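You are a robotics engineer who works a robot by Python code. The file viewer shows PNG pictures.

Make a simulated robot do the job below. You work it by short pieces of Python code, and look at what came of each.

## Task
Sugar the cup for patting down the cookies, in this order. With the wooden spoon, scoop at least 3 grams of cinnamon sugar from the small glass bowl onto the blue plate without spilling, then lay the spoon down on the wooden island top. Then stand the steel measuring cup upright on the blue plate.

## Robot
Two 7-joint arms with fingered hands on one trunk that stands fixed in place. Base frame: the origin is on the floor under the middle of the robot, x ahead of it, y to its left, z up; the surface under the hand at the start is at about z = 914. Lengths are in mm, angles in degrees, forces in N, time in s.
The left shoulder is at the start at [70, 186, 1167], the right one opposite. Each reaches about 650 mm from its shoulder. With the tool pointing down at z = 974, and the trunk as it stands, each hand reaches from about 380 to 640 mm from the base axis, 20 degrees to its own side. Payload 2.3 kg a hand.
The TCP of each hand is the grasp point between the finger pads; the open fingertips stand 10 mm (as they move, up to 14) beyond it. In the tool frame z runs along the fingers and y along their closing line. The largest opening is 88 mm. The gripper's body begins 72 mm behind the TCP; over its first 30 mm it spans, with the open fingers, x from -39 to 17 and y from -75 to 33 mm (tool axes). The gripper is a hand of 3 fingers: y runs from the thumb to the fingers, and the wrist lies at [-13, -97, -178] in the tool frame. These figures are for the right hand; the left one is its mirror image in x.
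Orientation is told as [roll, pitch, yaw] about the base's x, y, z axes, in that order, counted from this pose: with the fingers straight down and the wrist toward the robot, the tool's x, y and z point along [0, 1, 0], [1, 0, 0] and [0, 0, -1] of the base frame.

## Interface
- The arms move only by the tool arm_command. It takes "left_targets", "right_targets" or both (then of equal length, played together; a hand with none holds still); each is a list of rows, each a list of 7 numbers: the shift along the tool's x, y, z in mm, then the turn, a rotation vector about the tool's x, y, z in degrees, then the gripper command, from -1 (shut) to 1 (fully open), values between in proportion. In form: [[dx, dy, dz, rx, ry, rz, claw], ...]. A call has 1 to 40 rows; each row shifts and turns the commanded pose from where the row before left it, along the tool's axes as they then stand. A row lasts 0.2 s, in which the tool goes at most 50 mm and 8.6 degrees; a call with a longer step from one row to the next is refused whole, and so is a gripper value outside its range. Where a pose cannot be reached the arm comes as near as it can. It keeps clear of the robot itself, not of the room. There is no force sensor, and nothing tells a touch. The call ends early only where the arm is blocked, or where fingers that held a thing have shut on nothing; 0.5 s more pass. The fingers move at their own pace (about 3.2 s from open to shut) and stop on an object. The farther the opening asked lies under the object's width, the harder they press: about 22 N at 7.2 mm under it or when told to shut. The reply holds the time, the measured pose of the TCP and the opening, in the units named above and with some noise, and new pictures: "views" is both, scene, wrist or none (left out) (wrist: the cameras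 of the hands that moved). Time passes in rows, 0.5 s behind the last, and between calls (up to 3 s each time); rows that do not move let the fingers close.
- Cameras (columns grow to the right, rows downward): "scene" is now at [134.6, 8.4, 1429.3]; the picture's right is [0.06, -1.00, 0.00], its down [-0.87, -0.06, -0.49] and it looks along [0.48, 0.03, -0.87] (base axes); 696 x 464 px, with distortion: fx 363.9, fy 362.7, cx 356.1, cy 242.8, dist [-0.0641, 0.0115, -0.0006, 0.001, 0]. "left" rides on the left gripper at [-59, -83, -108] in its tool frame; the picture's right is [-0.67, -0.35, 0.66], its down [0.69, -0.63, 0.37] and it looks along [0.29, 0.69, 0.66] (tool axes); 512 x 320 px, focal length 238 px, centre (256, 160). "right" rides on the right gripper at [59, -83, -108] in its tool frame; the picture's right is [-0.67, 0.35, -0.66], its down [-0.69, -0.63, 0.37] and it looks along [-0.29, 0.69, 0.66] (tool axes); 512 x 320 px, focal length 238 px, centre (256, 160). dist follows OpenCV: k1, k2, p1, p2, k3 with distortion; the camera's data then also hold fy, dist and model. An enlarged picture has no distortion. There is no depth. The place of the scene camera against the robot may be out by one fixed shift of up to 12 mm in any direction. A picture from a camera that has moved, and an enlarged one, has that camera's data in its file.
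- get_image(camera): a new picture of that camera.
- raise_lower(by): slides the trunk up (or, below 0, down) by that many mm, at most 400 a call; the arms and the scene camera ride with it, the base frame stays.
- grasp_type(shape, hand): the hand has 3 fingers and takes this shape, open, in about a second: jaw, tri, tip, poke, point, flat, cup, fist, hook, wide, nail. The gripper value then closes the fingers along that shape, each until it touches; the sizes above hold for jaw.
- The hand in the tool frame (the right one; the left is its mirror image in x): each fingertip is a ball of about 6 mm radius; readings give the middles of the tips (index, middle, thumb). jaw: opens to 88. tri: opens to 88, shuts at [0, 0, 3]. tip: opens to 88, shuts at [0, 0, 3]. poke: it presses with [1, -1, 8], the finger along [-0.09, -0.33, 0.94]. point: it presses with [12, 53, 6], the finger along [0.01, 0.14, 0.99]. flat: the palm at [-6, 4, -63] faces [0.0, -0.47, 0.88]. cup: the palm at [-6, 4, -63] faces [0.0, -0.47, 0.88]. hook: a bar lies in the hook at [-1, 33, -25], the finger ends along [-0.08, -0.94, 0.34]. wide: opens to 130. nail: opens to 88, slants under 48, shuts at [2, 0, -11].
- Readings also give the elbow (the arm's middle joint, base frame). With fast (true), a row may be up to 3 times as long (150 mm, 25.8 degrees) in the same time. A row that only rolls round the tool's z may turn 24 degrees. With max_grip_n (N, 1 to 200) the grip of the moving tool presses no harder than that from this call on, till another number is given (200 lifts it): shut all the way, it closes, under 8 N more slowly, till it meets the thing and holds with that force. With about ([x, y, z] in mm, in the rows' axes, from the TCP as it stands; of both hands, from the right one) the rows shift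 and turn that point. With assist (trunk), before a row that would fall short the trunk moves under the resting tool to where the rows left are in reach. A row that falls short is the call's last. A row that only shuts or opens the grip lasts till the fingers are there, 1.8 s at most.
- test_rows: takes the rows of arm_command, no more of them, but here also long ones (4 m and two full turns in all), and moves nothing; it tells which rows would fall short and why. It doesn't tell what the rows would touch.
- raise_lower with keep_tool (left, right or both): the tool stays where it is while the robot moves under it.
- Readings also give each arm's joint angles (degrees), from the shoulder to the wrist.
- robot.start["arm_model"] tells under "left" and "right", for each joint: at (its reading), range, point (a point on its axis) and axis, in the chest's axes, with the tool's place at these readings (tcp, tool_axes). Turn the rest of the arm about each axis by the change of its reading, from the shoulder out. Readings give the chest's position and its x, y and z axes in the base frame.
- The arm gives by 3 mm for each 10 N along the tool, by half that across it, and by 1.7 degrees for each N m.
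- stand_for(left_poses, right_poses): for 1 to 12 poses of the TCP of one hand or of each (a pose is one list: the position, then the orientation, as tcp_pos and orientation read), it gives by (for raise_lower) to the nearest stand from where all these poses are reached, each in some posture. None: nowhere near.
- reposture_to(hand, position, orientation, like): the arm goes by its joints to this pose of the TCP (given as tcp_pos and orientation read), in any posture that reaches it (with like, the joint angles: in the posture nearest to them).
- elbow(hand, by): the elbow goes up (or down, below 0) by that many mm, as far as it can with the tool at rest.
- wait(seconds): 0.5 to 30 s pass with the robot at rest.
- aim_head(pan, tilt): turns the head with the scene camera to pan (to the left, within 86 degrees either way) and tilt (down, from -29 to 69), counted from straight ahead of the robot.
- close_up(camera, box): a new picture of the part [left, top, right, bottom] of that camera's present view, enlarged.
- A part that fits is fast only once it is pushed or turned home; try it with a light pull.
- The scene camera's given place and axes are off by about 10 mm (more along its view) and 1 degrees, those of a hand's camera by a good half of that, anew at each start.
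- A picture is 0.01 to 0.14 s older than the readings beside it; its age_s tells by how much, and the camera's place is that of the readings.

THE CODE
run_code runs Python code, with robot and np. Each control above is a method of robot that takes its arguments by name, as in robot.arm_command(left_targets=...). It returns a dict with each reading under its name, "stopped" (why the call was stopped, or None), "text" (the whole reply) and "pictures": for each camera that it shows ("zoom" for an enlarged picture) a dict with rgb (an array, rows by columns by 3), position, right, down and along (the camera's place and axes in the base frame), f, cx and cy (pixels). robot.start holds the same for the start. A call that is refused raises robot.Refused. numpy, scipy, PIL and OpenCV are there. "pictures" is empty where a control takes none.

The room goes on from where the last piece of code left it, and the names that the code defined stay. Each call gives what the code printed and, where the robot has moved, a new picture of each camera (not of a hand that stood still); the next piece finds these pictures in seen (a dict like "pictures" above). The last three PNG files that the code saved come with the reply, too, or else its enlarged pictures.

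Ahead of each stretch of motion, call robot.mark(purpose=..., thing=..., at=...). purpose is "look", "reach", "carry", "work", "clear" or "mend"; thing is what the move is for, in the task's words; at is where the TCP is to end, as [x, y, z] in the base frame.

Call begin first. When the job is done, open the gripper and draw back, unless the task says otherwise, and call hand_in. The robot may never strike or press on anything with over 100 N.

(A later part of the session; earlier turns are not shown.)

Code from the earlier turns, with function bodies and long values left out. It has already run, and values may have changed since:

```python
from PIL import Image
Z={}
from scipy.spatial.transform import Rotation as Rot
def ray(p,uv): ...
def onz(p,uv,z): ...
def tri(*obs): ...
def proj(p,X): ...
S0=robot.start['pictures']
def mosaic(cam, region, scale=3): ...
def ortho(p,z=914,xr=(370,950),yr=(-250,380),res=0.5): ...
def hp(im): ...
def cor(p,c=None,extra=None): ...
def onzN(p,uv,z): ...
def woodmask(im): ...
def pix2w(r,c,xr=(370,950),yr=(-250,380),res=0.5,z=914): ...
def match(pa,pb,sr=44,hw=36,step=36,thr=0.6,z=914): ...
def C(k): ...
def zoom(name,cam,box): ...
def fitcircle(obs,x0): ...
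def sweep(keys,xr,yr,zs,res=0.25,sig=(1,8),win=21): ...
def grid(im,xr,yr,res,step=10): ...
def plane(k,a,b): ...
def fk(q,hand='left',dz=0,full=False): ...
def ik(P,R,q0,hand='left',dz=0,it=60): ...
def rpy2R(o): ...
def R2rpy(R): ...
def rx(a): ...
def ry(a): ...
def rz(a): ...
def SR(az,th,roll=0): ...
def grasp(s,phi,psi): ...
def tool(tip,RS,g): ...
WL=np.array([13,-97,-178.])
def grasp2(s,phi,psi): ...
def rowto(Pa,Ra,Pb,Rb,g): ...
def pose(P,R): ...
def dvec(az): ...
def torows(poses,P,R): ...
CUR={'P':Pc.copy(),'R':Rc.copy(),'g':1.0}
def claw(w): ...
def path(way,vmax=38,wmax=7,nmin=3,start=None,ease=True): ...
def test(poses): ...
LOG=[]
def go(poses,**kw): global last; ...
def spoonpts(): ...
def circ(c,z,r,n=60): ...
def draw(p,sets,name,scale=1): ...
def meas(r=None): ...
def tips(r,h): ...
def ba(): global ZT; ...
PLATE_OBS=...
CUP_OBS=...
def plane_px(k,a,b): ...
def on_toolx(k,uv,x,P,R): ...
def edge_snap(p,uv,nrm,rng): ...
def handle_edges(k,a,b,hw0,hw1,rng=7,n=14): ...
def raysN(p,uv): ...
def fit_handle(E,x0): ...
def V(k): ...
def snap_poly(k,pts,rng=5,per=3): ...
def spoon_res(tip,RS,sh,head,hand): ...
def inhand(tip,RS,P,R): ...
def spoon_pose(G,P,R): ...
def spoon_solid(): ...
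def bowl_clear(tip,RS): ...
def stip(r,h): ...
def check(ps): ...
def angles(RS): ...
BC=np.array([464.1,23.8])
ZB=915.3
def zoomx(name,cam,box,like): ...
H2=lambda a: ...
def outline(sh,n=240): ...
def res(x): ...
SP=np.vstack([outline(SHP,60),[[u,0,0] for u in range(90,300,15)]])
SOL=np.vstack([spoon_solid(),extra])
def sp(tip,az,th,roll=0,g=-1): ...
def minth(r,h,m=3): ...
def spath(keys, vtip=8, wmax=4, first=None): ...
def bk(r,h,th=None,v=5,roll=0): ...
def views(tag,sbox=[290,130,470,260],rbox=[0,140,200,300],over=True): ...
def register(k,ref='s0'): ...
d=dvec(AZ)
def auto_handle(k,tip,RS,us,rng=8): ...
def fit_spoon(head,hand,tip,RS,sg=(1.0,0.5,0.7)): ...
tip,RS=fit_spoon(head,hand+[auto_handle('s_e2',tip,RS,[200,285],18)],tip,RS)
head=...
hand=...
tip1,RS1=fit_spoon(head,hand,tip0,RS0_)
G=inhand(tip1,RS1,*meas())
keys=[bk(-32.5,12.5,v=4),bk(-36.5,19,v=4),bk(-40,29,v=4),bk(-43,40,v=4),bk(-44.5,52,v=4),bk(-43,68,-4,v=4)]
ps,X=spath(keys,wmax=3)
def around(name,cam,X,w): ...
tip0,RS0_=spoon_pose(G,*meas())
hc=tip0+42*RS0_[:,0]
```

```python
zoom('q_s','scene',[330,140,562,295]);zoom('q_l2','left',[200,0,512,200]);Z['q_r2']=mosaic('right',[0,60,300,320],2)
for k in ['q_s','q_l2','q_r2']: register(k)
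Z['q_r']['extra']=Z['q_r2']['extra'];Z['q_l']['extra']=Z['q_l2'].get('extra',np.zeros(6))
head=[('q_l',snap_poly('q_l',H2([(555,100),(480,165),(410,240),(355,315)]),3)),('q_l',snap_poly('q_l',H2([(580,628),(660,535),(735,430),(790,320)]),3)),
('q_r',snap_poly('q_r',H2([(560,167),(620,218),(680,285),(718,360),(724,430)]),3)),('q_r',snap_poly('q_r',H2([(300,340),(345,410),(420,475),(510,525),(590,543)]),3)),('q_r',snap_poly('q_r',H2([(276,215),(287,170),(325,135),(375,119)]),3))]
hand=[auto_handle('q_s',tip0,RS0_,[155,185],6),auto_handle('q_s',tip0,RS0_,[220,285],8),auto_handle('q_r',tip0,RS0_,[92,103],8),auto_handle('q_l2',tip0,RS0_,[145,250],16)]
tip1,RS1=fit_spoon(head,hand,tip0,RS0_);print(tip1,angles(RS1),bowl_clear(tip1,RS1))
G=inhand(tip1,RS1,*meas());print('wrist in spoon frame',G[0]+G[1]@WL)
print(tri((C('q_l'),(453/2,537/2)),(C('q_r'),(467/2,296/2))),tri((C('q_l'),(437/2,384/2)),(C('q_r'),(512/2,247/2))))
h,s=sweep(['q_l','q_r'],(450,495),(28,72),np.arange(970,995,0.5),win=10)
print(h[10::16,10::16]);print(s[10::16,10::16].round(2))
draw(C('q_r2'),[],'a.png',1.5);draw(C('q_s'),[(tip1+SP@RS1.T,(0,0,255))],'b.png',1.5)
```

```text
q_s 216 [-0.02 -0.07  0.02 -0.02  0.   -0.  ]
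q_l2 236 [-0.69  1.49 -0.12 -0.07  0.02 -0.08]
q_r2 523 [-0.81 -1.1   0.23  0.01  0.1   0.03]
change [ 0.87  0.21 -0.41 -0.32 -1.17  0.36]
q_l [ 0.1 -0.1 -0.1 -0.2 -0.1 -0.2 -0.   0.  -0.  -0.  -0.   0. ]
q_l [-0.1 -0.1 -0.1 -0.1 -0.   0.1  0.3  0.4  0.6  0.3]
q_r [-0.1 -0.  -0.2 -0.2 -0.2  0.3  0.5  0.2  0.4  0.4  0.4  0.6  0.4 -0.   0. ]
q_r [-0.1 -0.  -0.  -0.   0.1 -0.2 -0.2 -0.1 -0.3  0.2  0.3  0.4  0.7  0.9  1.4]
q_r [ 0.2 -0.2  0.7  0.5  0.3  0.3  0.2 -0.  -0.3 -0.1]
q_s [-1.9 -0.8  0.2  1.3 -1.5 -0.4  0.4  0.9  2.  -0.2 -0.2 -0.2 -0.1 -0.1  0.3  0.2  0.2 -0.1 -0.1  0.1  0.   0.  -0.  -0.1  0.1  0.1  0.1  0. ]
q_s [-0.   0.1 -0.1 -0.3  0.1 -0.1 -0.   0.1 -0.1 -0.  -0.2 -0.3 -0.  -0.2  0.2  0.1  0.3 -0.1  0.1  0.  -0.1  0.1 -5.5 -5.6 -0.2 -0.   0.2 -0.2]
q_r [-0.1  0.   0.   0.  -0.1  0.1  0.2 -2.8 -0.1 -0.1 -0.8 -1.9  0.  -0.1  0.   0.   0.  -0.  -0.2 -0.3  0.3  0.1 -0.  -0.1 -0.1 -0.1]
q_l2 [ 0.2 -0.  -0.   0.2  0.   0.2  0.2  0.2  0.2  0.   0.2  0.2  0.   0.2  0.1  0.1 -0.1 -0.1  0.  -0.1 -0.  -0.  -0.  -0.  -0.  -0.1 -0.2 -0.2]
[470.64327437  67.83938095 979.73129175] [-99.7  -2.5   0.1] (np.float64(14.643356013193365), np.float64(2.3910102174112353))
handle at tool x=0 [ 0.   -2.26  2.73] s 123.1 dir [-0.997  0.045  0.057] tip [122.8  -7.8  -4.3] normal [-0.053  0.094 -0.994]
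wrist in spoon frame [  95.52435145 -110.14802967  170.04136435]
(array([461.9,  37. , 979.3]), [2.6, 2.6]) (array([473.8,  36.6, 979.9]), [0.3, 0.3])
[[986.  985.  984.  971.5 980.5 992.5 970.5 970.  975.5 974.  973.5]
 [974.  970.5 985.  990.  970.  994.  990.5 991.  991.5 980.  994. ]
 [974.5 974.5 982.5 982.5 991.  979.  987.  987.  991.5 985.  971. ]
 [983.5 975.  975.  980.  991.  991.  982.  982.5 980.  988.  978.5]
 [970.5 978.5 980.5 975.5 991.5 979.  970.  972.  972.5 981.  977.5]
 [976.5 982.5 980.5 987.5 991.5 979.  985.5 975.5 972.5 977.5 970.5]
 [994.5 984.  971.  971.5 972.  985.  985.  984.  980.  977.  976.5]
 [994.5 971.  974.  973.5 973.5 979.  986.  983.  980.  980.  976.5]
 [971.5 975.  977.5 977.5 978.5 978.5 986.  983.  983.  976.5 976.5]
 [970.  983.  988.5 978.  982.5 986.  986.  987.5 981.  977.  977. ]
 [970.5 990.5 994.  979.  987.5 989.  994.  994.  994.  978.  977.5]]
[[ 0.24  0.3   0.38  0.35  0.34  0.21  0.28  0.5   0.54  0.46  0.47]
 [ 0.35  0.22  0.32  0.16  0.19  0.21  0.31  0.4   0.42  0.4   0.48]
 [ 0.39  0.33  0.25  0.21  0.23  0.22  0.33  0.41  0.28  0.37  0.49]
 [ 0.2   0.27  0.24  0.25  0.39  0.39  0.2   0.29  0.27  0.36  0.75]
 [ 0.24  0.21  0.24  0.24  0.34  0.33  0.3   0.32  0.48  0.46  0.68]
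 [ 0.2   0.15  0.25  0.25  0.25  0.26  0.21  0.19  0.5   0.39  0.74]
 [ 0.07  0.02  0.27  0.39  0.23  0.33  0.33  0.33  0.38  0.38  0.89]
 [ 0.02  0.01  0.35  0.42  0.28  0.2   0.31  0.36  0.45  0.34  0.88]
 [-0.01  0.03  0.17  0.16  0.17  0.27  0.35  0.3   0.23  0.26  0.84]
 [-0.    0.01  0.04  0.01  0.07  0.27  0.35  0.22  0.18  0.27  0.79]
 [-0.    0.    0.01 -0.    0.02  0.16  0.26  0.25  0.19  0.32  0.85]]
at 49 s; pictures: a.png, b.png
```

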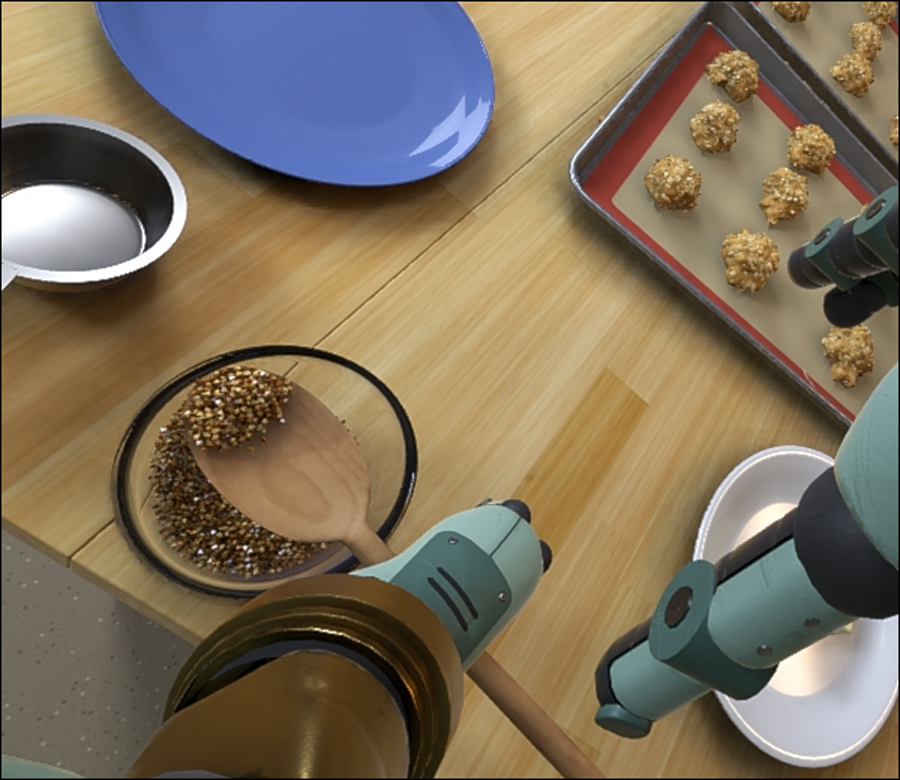

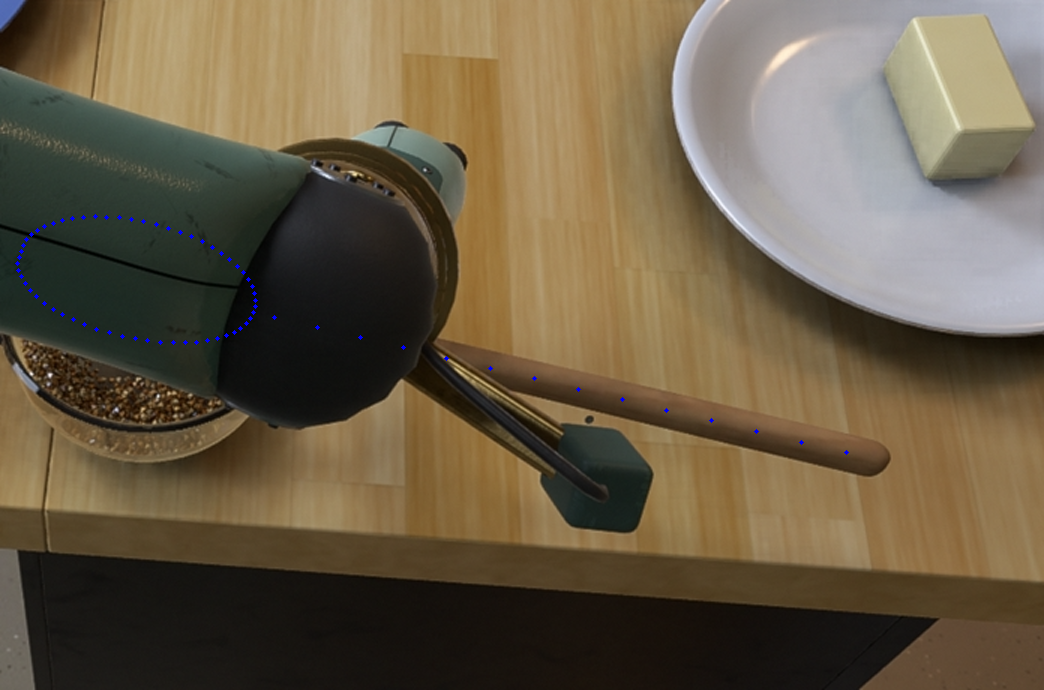

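```python
print(fitcircle(PLATE_OBS,[670,170,935,100])[0],fitcircle(CUP_OBS,[500,160,955,38])[0])
OFF=CUR['P']-meas()[0];ROFF=CUR['R']@meas()[1].T
SH=np.array([71.5,185,1167.])
def report(ps,X,step=2):
    for (P,R,g),x in list(zip(ps,X))[::-1][::step][::-1]: print(x.round(1),'tcp',P.round(),'reach',np.linalg.norm(P+R@WL-SH).round())
kc=[(472,66,1003,-100,-8,2,6),(520,92,1012,-104,-9,2,13),(600,145,1003,-112,-8,2,13),(642,178,965,-117,-3,3,11)]
ps,X=spath(kc,wmax=2.5);report(ps,X);test(ps)
kd=[(645,183,942,-115,6,7,6),(645,184,930,-106,26,15,6),(646,180,930,-100,48,19,6),(646,172,935,-98,62,20,6)]
ps2,X2=spath(kd,wmax=5,first=X[-1]);report(ps2,X2);test(ps[1::2]+ps2)
```

```text
[668.5 180.6 935.3  98.9] [502.8 160.5 953.3  38.7]
[470.6  67.5 981.5 -99.7  -2.9   0.3] tcp [453. -55. 979.] reach 341.0
[470.9  66.4 991.6 -99.8  -5.5   1.2] tcp [453. -56. 984.] reach 343.0
[ 471.8   66.  1001.8 -100.    -7.8    2. ] tcp [453. -56. 989.] reach 344.0
[ 483.3   71.7 1007.8 -101.    -8.6    2. ] tcp [463. -50. 994.] reach 347.0
[ 510.5   86.5 1011.6 -103.2   -9.     2. ] tcp [485. -34. 997.] reach 355.0
[ 533.2  100.  1011.7 -105.2   -9.     2. ] tcp [504. -20. 997.] reach 363.0
[ 555.4  114.2 1010.2 -107.4   -8.8    2. ] tcp [522.  -4. 996.] reach 371.0
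[ 576.8  128.5 1007.5 -109.5   -8.5    2. ] tcp [539.  12. 993.] reach 381.0
[ 595.8  141.9 1004.  -111.5   -8.1    2. ] tcp [554.  26. 991.] reach 391.0
[ 611.8  153.7  998.  -113.3   -7.4    2.1] tcp [566.  39. 986.] reach 400.0
[ 626.   164.7  986.2 -115.    -5.8    2.4] tcp [577.  51. 978.] reach 410.0
[ 637.7  174.2  971.6 -116.4   -3.9    2.8] tcp [585.  62. 968.] reach 419.0
[ 642.  178.  965. -117.   -3.    3.] tcp [589.  66. 963.] reach 423.0
25 rows: left hand would fall short: row 24 (row 24: joint 7 at its end (1 is at the shoulder); short by 3.0 mm and 0.0 degrees; another posture of the arm reaches the last pose; with assist the robot looks for a place from which the rows are in reach)
[ 642.3  178.4  963.3 -117.    -2.7    3.2] tcp [589.  67. 962.] reach 423.0
[ 643.8  180.7  953.6 -116.6    0.     4.4] tcp [591.  69. 958.] reach 425.0
[ 645.   182.8  943.2 -115.3    5.1    6.6] tcp [595.  70. 958.] reach 428.0
[ 645.   183.5  936.1 -112.5   12.     9.7] tcp [601.  71. 966.] reach 429.0
[ 645.   183.9  930.9 -108.    21.    13.4] tcp [612.  74. 979.] reach 429.0
[ 645.1  183.8  930.  -104.6   30.1   16. ] tcp [621.  81. 996.] reach 429.0
[ 645.7  182.2  930.  -101.9   39.4   17.8] tcp [ 628.   90. 1012.] reach 431.0
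[646.  179.7 930.  -99.8  48.9  19.1] tcp [ 634.  101. 1026.] reach 434.0
[646.  174.7 933.1 -98.4  58.1  19.8] tcp [ 639.  112. 1041.] reach 437.0
[646. 172. 935. -98.  62.  20.] tcp [ 640.  116. 1046.] reach 439.0
31 rows: left hand would fall short: row 12 (row 12: joint 7 at its end (1 is at the shoulder); short by 4.0 mm and 1.0 degrees; another posture of the arm reaches the last pose; with assist the robot looks for a place from which the rows are in reach)
at 49 s; pictures: scene
```

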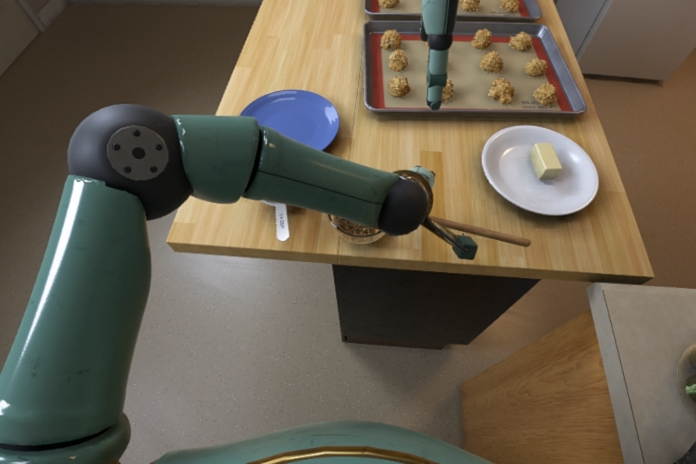

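```python
def j67(P,R,sw,dz=0):
    S=SH+[0,0,dz];W=P+R@WL;v=W-S;D=np.linalg.norm(v);a=v/D;L1,L2=230,212.5
    if D>442: return None
    x=(L1**2-L2**2+D*D)/(2*D);h=np.sqrt(L1**2-x*x);out=np.cross([0,0,1],a);out/=np.linalg.norm(out);up=np.cross(a,out)
    e=np.cos(np.radians(sw))*out+np.sin(np.radians(sw))*up;E=S+a*x+h*e
    f=(W-E)/L2;n=np.cross(a,e);f=Rot.from_rotvec(-n*np.radians(6.5)).apply(f)
    ft=R.T@f;return round(np.degrees(np.arccos(ft@[0,.607,.794]))),round(-180+np.degrees(np.arctan2(-ft[0],ft@[0,.794,-.607])))
def swivel(r):
    P,R=meas(r);W=P+R@WL;a=(W-SH)/np.linalg.norm(W-SH);out=np.cross([0,0,1],a);out/=np.linalg.norm(out);up=np.cross(a,out);e=np.array(r['left_elbow'])-SH;return np.degrees(np.arctan2(e@up,e@out))
for r in LOG: print(round(swivel(r)),j67(*meas(r),swivel(r)),r['left_joint angles'])
for k in [(625,175,965,-100,-3,4),(632,178,942,-98,6,9),(638,180,930,-94,26,17),(640,178,930,-90,48,22),(640,172,935,-88,62,24),(640,178,930,-100,48,28),(640,172,935,-100,58,32),(640,172,935,-80,58,32),(640,172,935,-90,50,40)]:
    P,R,_=sp(k[:3],*k[3:]);print(k,np.linalg.norm(P+R@WL-SH).round(),(P+R@WL).round(),[[j67(P,R,sw,dz) for sw in (60,30,0,-30)] for dz in (0,-60)])
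```

```text
45 (90, -29) [109.6, 16.5, 44.7, 76.7, 76.5, 91.2, -28.3]
44 (86, -25) [100.4, 14.1, 42.4, 72.0, 73.4, 86.6, -23.6]
44 (86, -25) [100.4, 14.1, 42.4, 72.0, 73.4, 86.6, -23.6]
43 (86, -32) [103.5, 16.8, 41.6, 78.4, 72.8, 84.9, -30.2]
45 (90, -37) [113.6, 17.1, 44.8, 81.9, 78.3, 90.9, -35.7]
9 (17, -46) [93.1, 38.9, 79.5, 108.3, 30.5, 18.2, -49.5]
16 (29, -58) [94.8, 29.3, 69.8, 105.4, 30.2, 30.4, -58.4]
44 (49, -81) [115.5, -2.5, 55.1, 92.6, 65.7, 50.0, -80.8]
(625, 175, 965, -100, -3, 4) 429.0 [ 488.   92. 1123.] [[(22, -152), (32, -144), (42, -148), (51, -157)], [(28, -157), (39, -149), (50, -151), (59, -158)]]
(632, 178, 942, -98, 6, 9) 427.0 [ 488.  117. 1103.] [[(11, -150), (21, -136), (32, -142), (42, -153)], [(16, -154), (28, -140), (40, -144), (51, -152)]]
(638, 180, 930, -94, 26, 17) 419.0 [ 482.  161. 1091.] [[(9, -307), (6, -85), (17, -122), (28, -141)], [(4, -273), (11, -112), (25, -125), (37, -138)]]
(640, 178, 930, -90, 48, 22) 413.0 [ 475.  199. 1081.] [[(23, -294), (12, -323), (6, -68), (16, -127)], [(18, -290), (7, -349), (13, -92), (26, -121)]]
(640, 172, 935, -88, 62, 24) 410.0 [ 469.  217. 1073.] [[(32, -285), (19, -305), (7, -344), (10, -115)], [(26, -283), (14, -315), (8, -47), (19, -106)]]
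(640, 178, 930, -100, 48, 28) 410.0 [ 468.  216. 1069.] [[(31, -290), (17, -300), (3, -280), (13, -159)], [(26, -286), (11, -303), (6, -114), (21, -138)]]
(640, 172, 935, -100, 58, 32) 408.0 [ 464.  224. 1063.] [[(37, -286), (23, -298), (8, -303), (8, -160)], [(32, -284), (17, -303), (4, -20), (15, -126)]]
(640, 172, 935, -80, 58, 32) 399.0 [ 456.  160. 1063.] [[(42, -323), (38, -348), (33, -15), (28, -46)], [(38, -328), (36, -358), (35, -28), (34, -60)]]
(640, 172, 935, -90, 50, 40) 395.0 [ 447.  155. 1048.] [[(48, -329), (42, -352), (34, -16), (26, -46)], [(43, -333), (40, 0), (35, -30), (32, -63)]]
at 49 s; pictures: none, as the robot has not moved
```

```python
kc=[(472,66,1003,-100,-8,2,6),(520,95,1012,-99,-9,2,13),(590,148,1003,-98,-8,3,13),(620,172,968,-97,-4,5,10)]
ps,X=spath(kc,wmax=2.5);test(ps)
kd=[(632,175,942,-93,7,12,6),(648,176,931,-86,26,21,6),(657,174,930,-82,46,26,6),(660,168,934,-80,60,28,6)]
ps2,X2=spath(kd,wmax=5,first=X[-1]);test(ps[1::2]+ps2)
for (P,R,g),x in list(zip(ps+ps2,np.vstack([X,X2])))[14::2]: print(x.round(),P.round(),np.linalg.norm(P+R@WL-SH).round(),[j67(P,R,sw) for sw in (60,40,20,0)])
```

```text
23 rows: every row is in reach
30 rows: every row is in reach
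[ 578.  138. 1006.  -98.   -8.    3.] [563.  16. 992.] 402.0 [(31, -117), (42, -118), (52, -123), (61, -129)]
[ 594.  151. 1001.  -98.   -8.    3.] [580.  28. 989.] 412.0 [(29, -125), (39, -124), (48, -128), (56, -134)]
[607. 161. 991. -98.  -7.   4.] [593.  38. 981.] 420.0 [(27, -131), (35, -130), (44, -132), (51, -137)]
[617. 169. 975. -97.  -5.   5.] [604.  46. 969.] 427.0 [(24, -137), (32, -134), (39, -135), (46, -140)]
[620. 172. 968. -97.  -4.   5.] [608.  48. 964.] 429.0 [(23, -139), (30, -135), (37, -137), (44, -141)]
[622. 173. 963. -97.  -3.   6.] [610.  49. 961.] 428.0 [(21, -136), (28, -133), (36, -135), (42, -140)]
[626. 174. 951. -95.   1.   9.] [617.  50. 958.] 428.0 [(16, -128), (24, -126), (31, -129), (37, -135)]
[632. 175. 942. -93.   7.  12.] [627.  52. 961.] 428.0 [(12, -114), (19, -115), (26, -121), (32, -129)]
[639. 176. 936. -90.  14.  16.] [640.  56. 970.] 429.0 [(8, -75), (14, -93), (20, -105), (26, -117)]
[646. 176. 931. -87.  23.  20.] [654.  63. 984.] 429.0 [(10, -19), (13, -55), (17, -79), (21, -97)]
[652. 176. 930. -84.  32.  23.] [ 663.   73. 1001.] 428.0 [(14, -351), (14, -22), (16, -50), (18, -75)]
[656. 175. 930. -83.  42.  25.] [ 669.   85. 1016.] 426.0 [(20, -333), (18, -357), (17, -23), (17, -50)]
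[658. 172. 931. -81.  52.  27.] [ 671.   98. 1031.] 423.0 [(25, -321), (23, -340), (20, -1), (18, -26)]
[660. 169. 934. -80.  59.  28.] [ 671.  108. 1042.] 421.0 [(29, -313), (26, -330), (23, -349), (20, -11)]
at 49 s; pictures: scene
```

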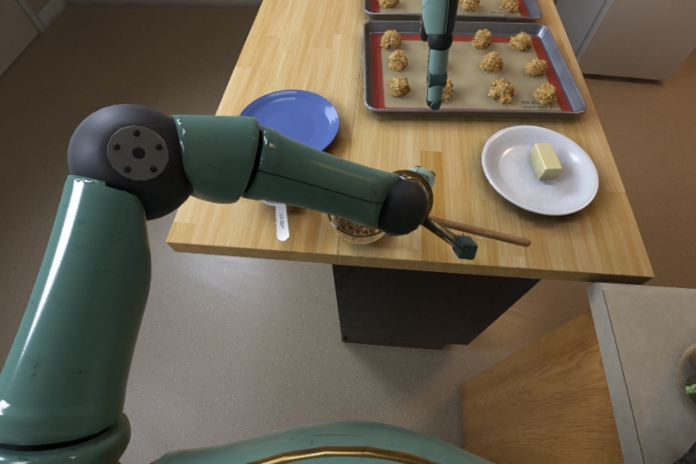

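```python
robot.mark(purpose='carry',thing='cinnamon sugar on the wooden spoon, to the blue plate',at=[float(v) for v in ps[-1][0].round()])
go(ps)
```

```text
t: 54.4
left_tcp_pos: [607.8, 47.6, 962.7]
left_orientation: [1.5, -9.9, -10.3]
left_finger_gap: 7.2
left_shape: jaw
left_fingertips: [[-5.6, 8.0, 3.3], [8.7, 6.7, 3.4], [0.1, -11.6, 1.7]]
left_joint angles: [96.7, 2.6, 54.5, 44.6, 84.4, 32.7, -131.7]
left_elbow: [297.5, 174.2, 1180.3]
right_tcp_pos: [452.7, -38.6, 1219.2]
right_orientation: [-0.1, 0.1, -0.1]
right_finger_gap: 87.7
right_shape: jaw
right_fingertips: [[4.5, 49.0, 1.3], [-8.2, 50.2, 3.3], [-0.1, -49.6, 1.4]]
right_joint angles: [163.1, -10.4, 21.2, 70.0, -13.5, -56.8, 28.3]
right_elbow: [157.4, -135.6, 1377.5]
left joints allow a turn about the tool's z of: [10.0, -30.0]
trunk travel left (down, up): [-725.0, 115.0]
chest position: [6.8, 0.5, 1167.5]
chest axes: [[1.0, 0.0, -0.0059], [0.0, 1.0, -0.0004], [0.0059, 0.0004, 1.0]]
head pan, tilt: [3.7, 60.7]
stopped None aim [607.6, 48.5, 963.7, 1.3, -10.1, -10.3]
at 55 s; pictures: scene, left
```

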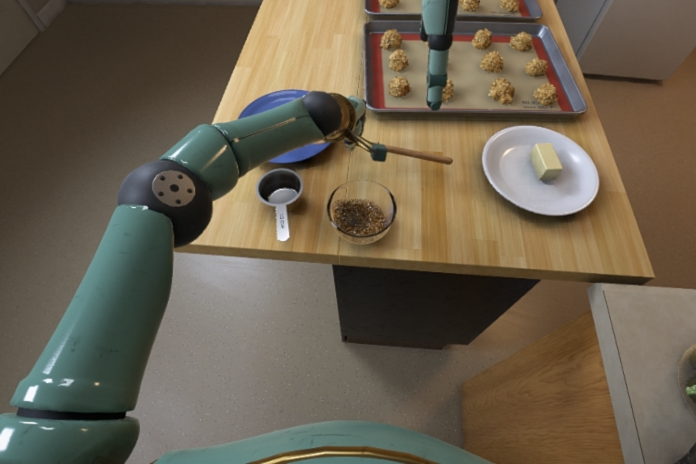

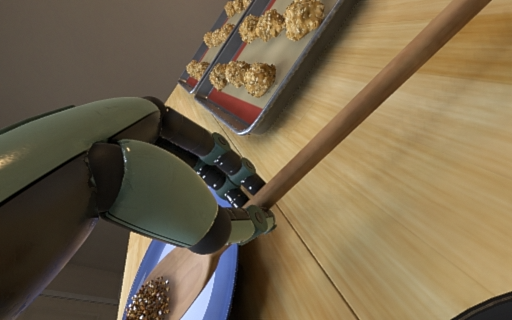

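```python
tip0,RS0_=spoon_pose(G,*meas());hc=tip0+42*RS0_[:,0];print(tip0,angles(RS0_))
Z['q_s']=mosaic('scene',[220,70,480,260],4);Z['q_r']=mosaic('right',[0,10,220,280],4);Z['q_l']=mosaic('left',[0,0,512,320],2)
for k in ['q_s','q_r','q_l']: register(k)
for k,n in [('q_l','a.png'),('q_s','b.png'),('q_r','c.png')]: draw(C(k),[(tip0+SP@RS0_.T,(255,0,0))],n,1)
```

```text
[620.93042722 169.84593657 968.81388939] [-96.9  -4.3   4.7]
q_s 575 [ 0.14  0.1   0.01  0.   -0.01 -0.  ]
q_r 447 [-1.06 -2.   -0.09  0.02 -0.02  0.  ]
q_l 92 [-1.54  0.75 -1.49  0.05  0.09 -0.06]
at 55 s; pictures: a.png, b.png, c.png
```

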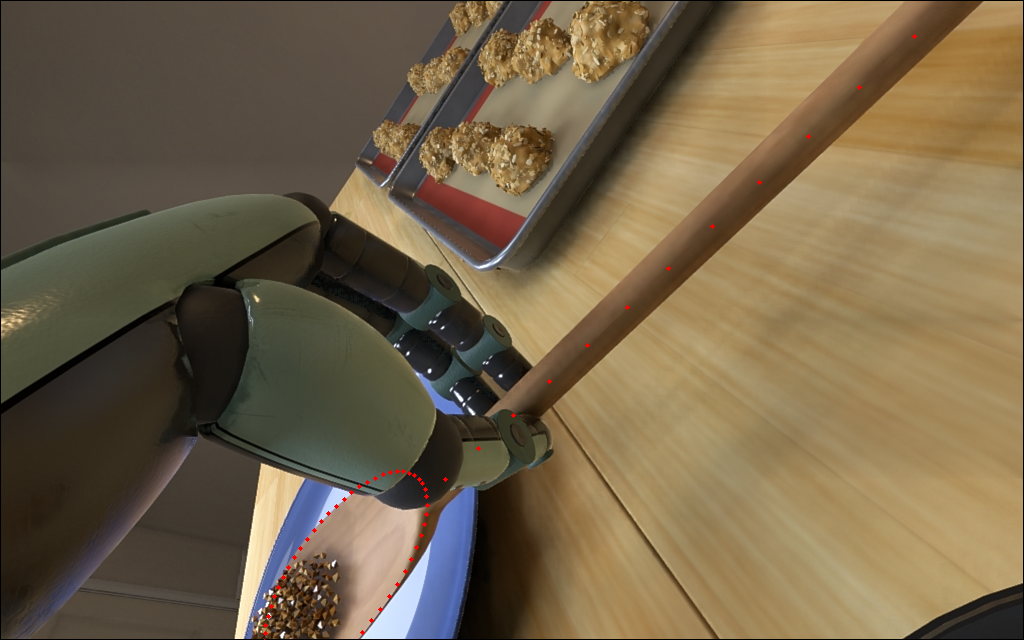

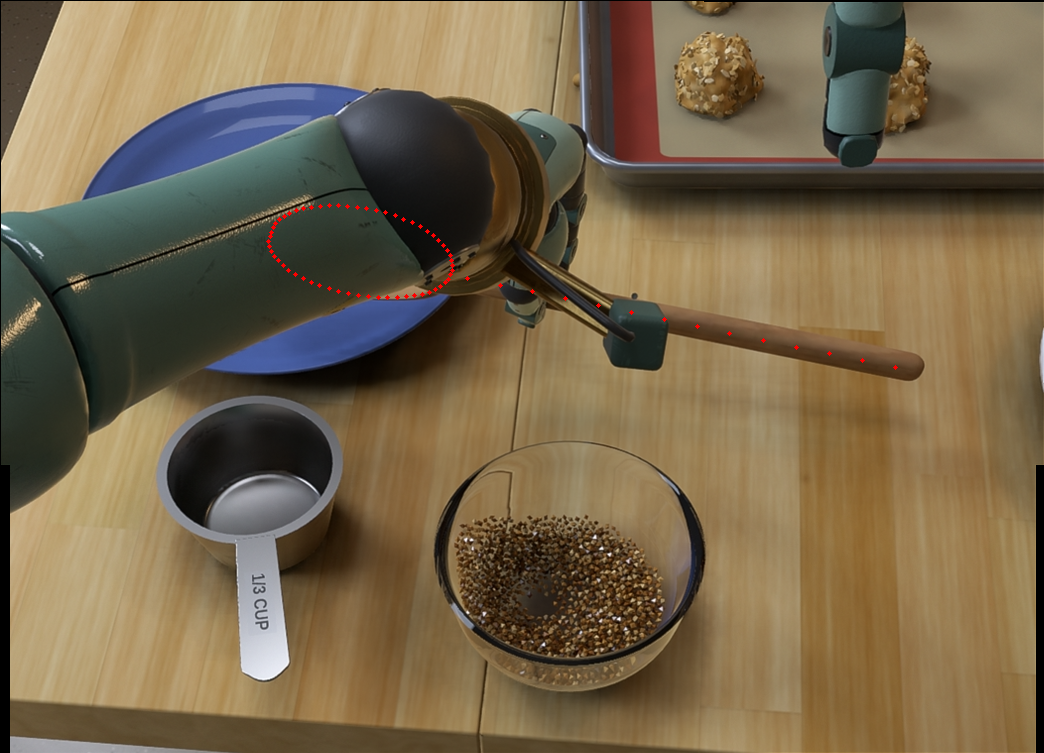

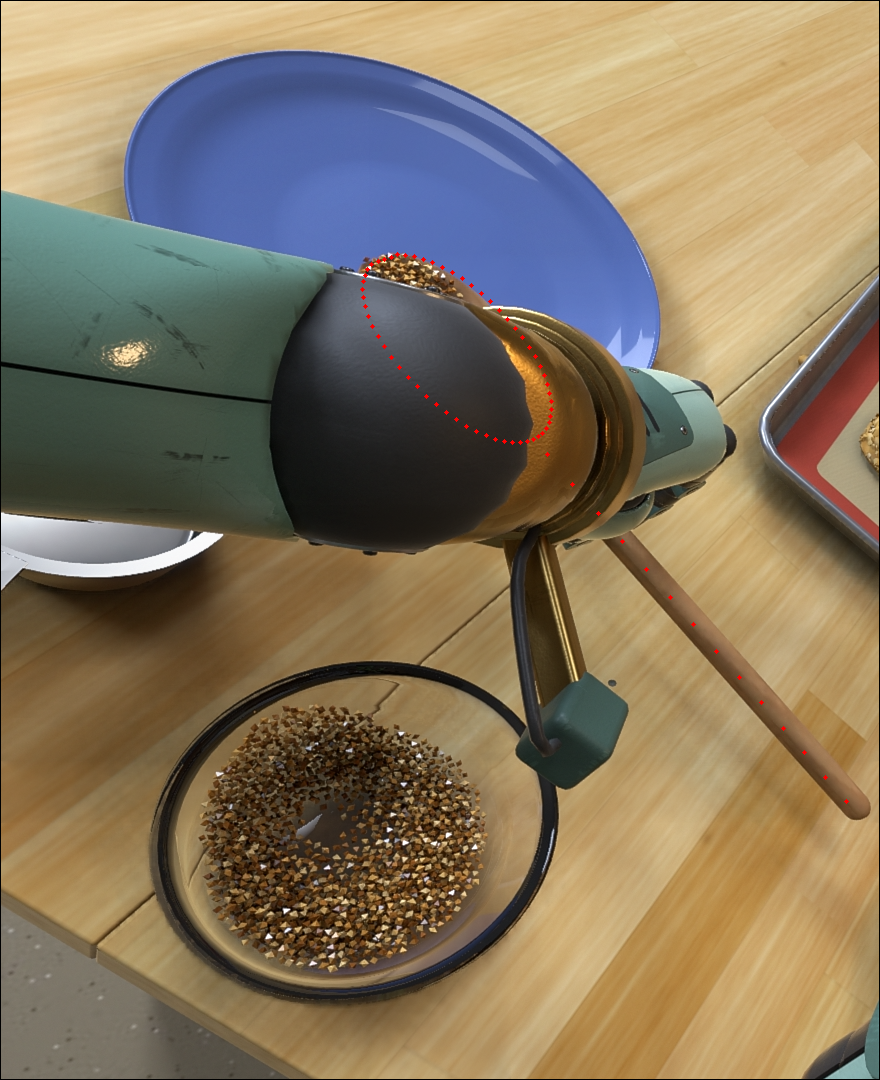

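```python
PC=np.array([668.5,180.6])
def plate_clear(tip,RS):
    X=tip+SOL@RS.T;r=np.linalg.norm(X[:,:2]-PC,axis=1);return (X[:,2]-np.interp(r,[0,52,80,96,101,102],[921,921,929,936,936,915.3])).min()
OFF=CUR['P']-meas()[0];ROFF=CUR['R']@meas()[1].T
kd=[(632,175,943,-93,7,12,6),(648,176,931,-86,26,21,6),(658,174,929,-82,46,26,6),(662,166,934,-80,62,28,6)]
ps,X=spath(kd,wmax=4.2)
print([round(plate_clear(x[:3],SR(*x[3:]))) for x in X])
ps+=[ps[-1]]*2
robot.mark(purpose='work',thing='cinnamon sugar onto the blue plate',at=[float(v) for v in ps[-1][0].round()])
if test(ps): go(ps)
```

```text
[18, 16, 12, 9, 7, 7, 8, 10, 12, 11, 10, 9, 9, 8, 8, 8, 8, 8, 10, 11, 12, 13]
24 rows: every row is in reach
t: 60.3
left_tcp_pos: [671.5, 110.1, 1044.9]
left_orientation: [-69.2, -17.6, 39.4]
left_finger_gap: 6.4
left_shape: jaw
left_fingertips: [[-5.4, 8.8, 3.1], [8.7, 6.7, 3.4], [1.3, -12.7, 3.7]]
left_joint angles: [66.0, 21.1, 114.7, 52.1, -17.4, 17.6, -35.1]
left_elbow: [275.1, 250.5, 1085.5]
right_tcp_pos: [454.2, -38.3, 1220.3]
right_orientation: [-0.1, 0.0, -0.1]
right_finger_gap: 87.7
right_shape: jaw
right_fingertips: [[4.5, 49.0, 1.3], [-8.2, 50.2, 3.3], [-0.1, -49.6, 1.4]]
right_joint angles: [163.1, -10.3, 21.2, 70.0, -13.5, -56.8, 28.3]
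right_elbow: [157.4, -135.6, 1377.5]
left joints allow a turn about the tool's z of: [0.0, -60.0]
trunk travel left (down, up): [-725.0, 115.0]
chest position: [6.0, 0.9, 1167.0]
chest axes: [[1.0, 0.0, -0.0058], [0.0, 1.0, -0.0012], [0.0058, 0.0012, 1.0]]
head pan, tilt: [3.7, 60.7]
stopped None aim [671.7, 113.1, 1045.3, -69.3, -17.3, 39.2]
at 60 s; pictures: scene, left
```

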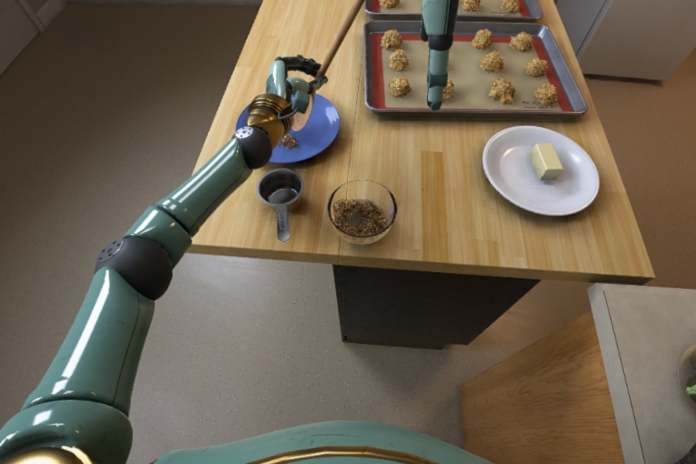

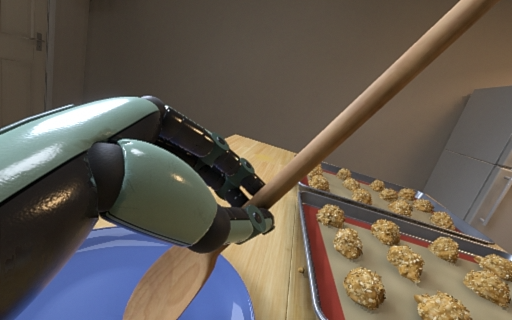

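```python
tip0,RS0_=spoon_pose(G,*meas());print(tip0,angles(RS0_))
Z['q_s']=mosaic('scene',[220,50,480,260],4);Z['q_r']=mosaic('right',[0,10,220,280],4);Z['q_l']=mosaic('left',[0,0,512,320],2)
for k in ['q_s','q_r','q_l']: register(k)
for k,n in [('q_l','a.png'),('q_s','b.png'),('q_r','c.png')]: draw(C(k),[(tip0+SP[::3]@RS0_.T,(255,0,0))],n,1)
```

```text
[661.99171483 163.97183391 934.62182993] [-80.4  62.   28.7]
q_s 781 [-0.    0.05 -0.03 -0.   -0.   -0.  ]
q_r 486 [-1.64 -1.2  -0.32  0.13  0.04  0.01]
q_l 50 [ 0.46 -0.21 -0.02  0.06  0.01 -0.05]
at 60 s; pictures: a.png, b.png, c.png
```

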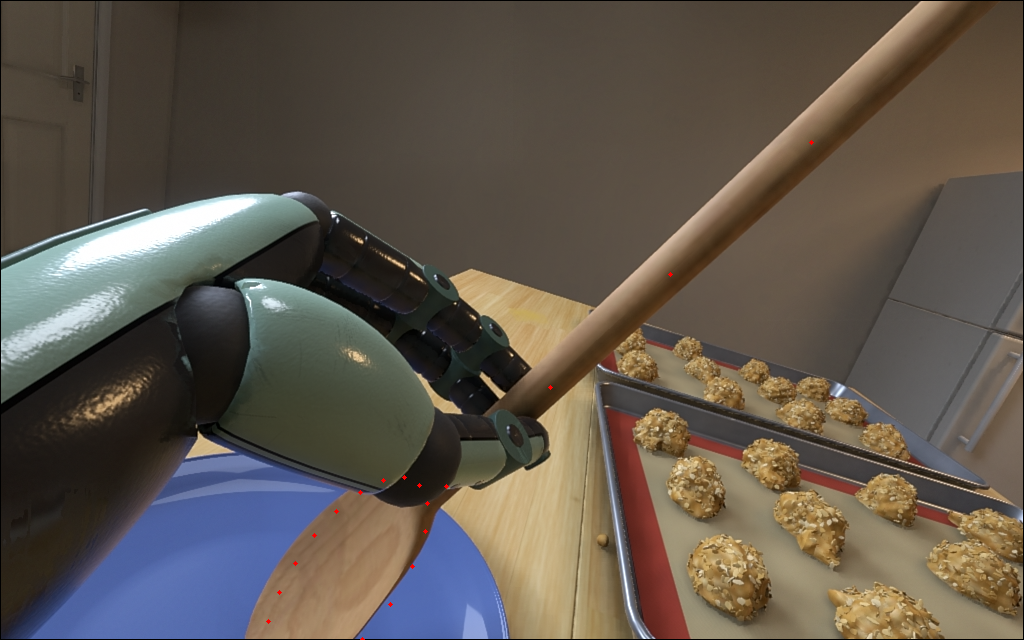

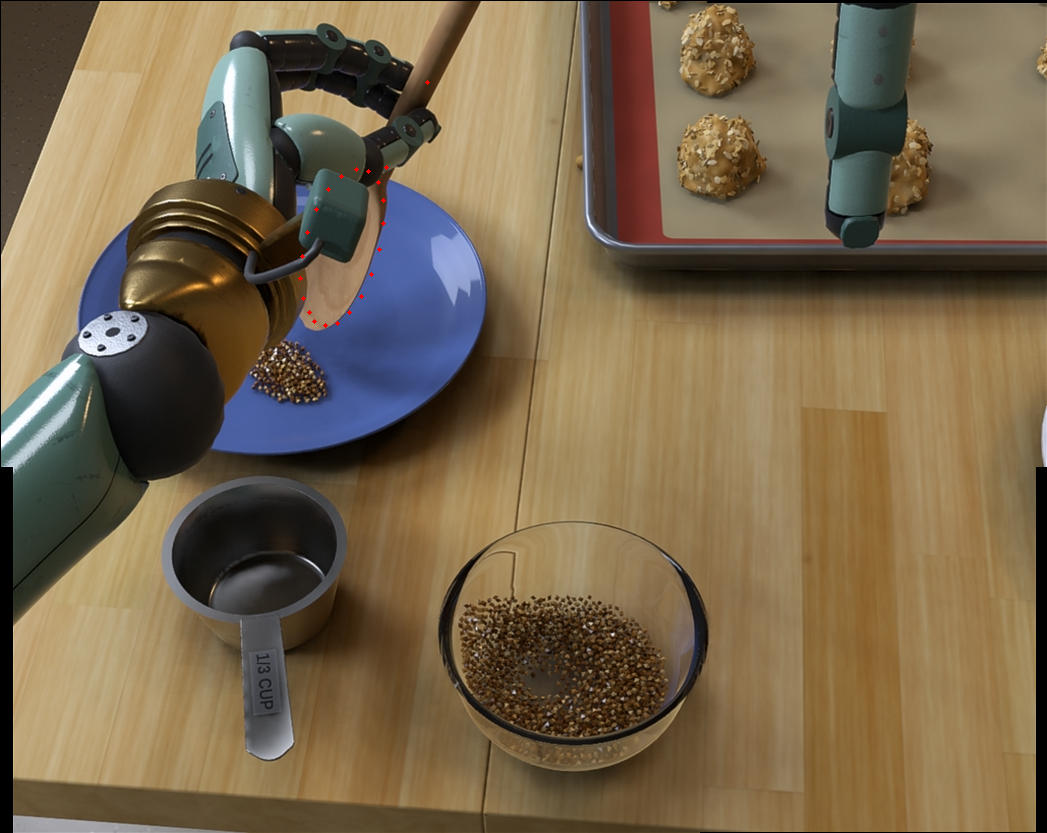

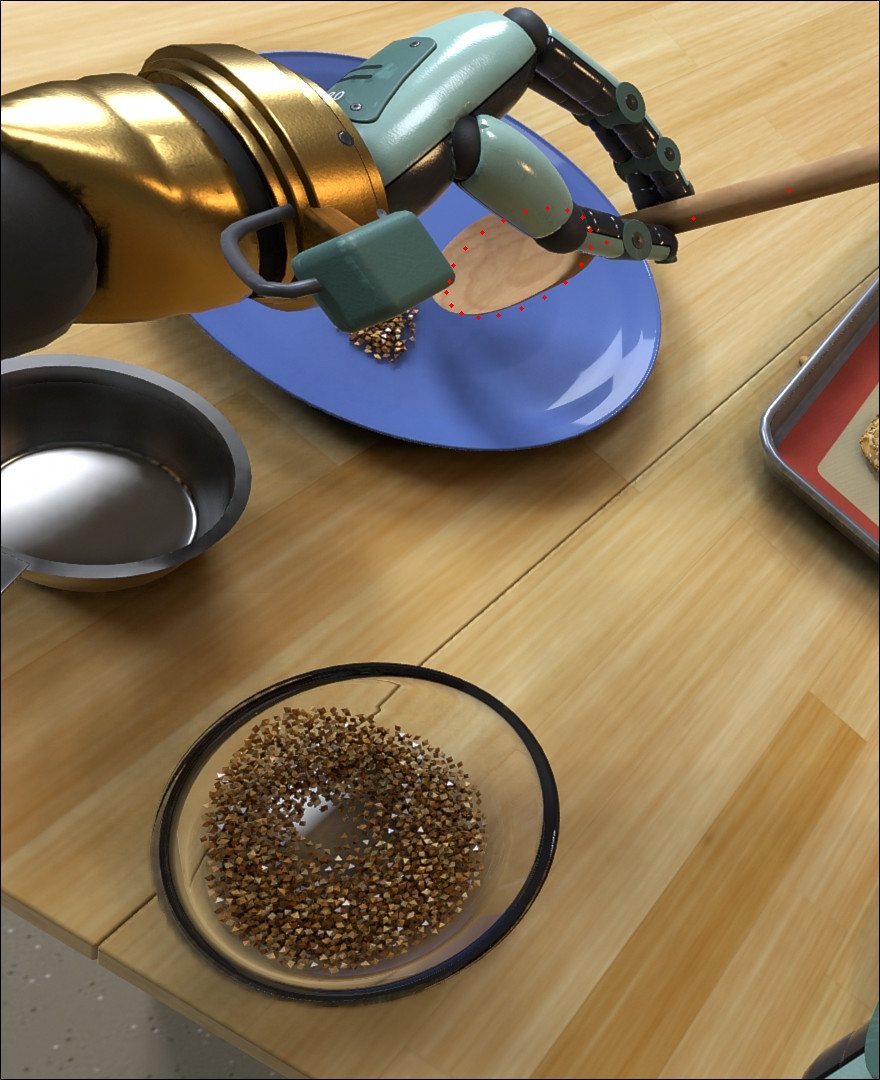

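```python
hp_=onz(C('q_s'),(290,375),922);print(hp_)
around('h_s','scene',hp_,60);Z['h_s']['extra']=Z['q_s']['extra']
around('b_s','scene',np.r_[BC,940],116);Z['b_s']['extra']=Z['q_s']['extra']
around('b_r','right',np.r_[BC,940],150);Z['b_r']['extra']=Z['q_r']['extra']
xr=(595,665);yr=(140,210)
Image.fromarray(grid(ortho(C('h_s'),921,xr,yr,0.1),xr,yr,0.1)).save('a.png')
draw(C('b_s'),[(circ(BC,967.3,53.1),(0,255,0))],'b.png',2);draw(C('b_r'),[(circ(BC,967.3,53.1),(0,255,0))],'c.png',2)
h,s=sweep(['b_s','b_r'],(419,509),(-21,69),np.arange(916,950,0.5),win=12)
print(h[12::24,12::24])
```

```text
[632.07396537 173.04269685 922.        ]
[[940.  941.5 938.  936.5 936.  934.5 934.  933.5 934.  933.5 933.5 933.  927.  931.5 933. ]
 [916.  919.  941.  937.  936.5 934.5 933.5 932.5 934.  932.5 933.5 933.5 937.5 919.5 935.5]
 [934.5 945.5 939.5 937.5 937.  939.  935.5 933.5 934.  933.5 934.  932.  932.5 932.5 941. ]
 [949.5 944.  938.5 939.  934.  938.  933.  933.  933.5 933.  933.  932.  932.5 933.  924. ]
 [940.5 944.5 936.5 936.  916.  930.  928.  931.  932.5 933.  933.  933.  933.  932.5 933. ]
 [941.5 945.5 935.  925.  924.5 925.  927.5 928.  928.5 932.5 933.  933.  933.5 933.  933.5]
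 [940.5 929.5 931.  924.  923.5 923.5 924.  925.  927.5 930.  932.5 933.5 933.5 933.  933. ]
 [928.  927.  927.5 926.5 916.  924.  924.5 925.  926.5 930.5 932.  933.5 933.5 933.  933.5]
 [940.  938.5 933.  929.  924.5 924.5 925.  925.  927.  931.  932.  934.  933.5 933.  927.5]
 [926.  945.5 932.  932.  917.5 927.5 927.5 927.  930.  931.5 932.5 933.  933.  933.  932. ]
 [928.  930.  935.  934.  933.5 921.5 932.  929.5 932.  933.  933.5 933.  933.  927.5 937. ]
 [940.  930.5 932.5 934.5 935.5 934.5 934.  934.5 933.5 934.  934.  933.  932.5 942.  939.5]
 [940.5 936.5 932.5 942.  936.5 935.  935.  934.5 934.5 935.  943.  919.  934.  936.5 938.5]
 [938.  939.  938.  933.  949.  918.  934.5 933.  928.  938.  932.  933.5 935.  936.  937. ]
 [916.  916.  916.  935.5 934.  933.  931.  930.5 931.5 932.5 933.  933.5 934.5 917.5 921. ]]
at 60 s; pictures: a.png, b.png, c.png
```

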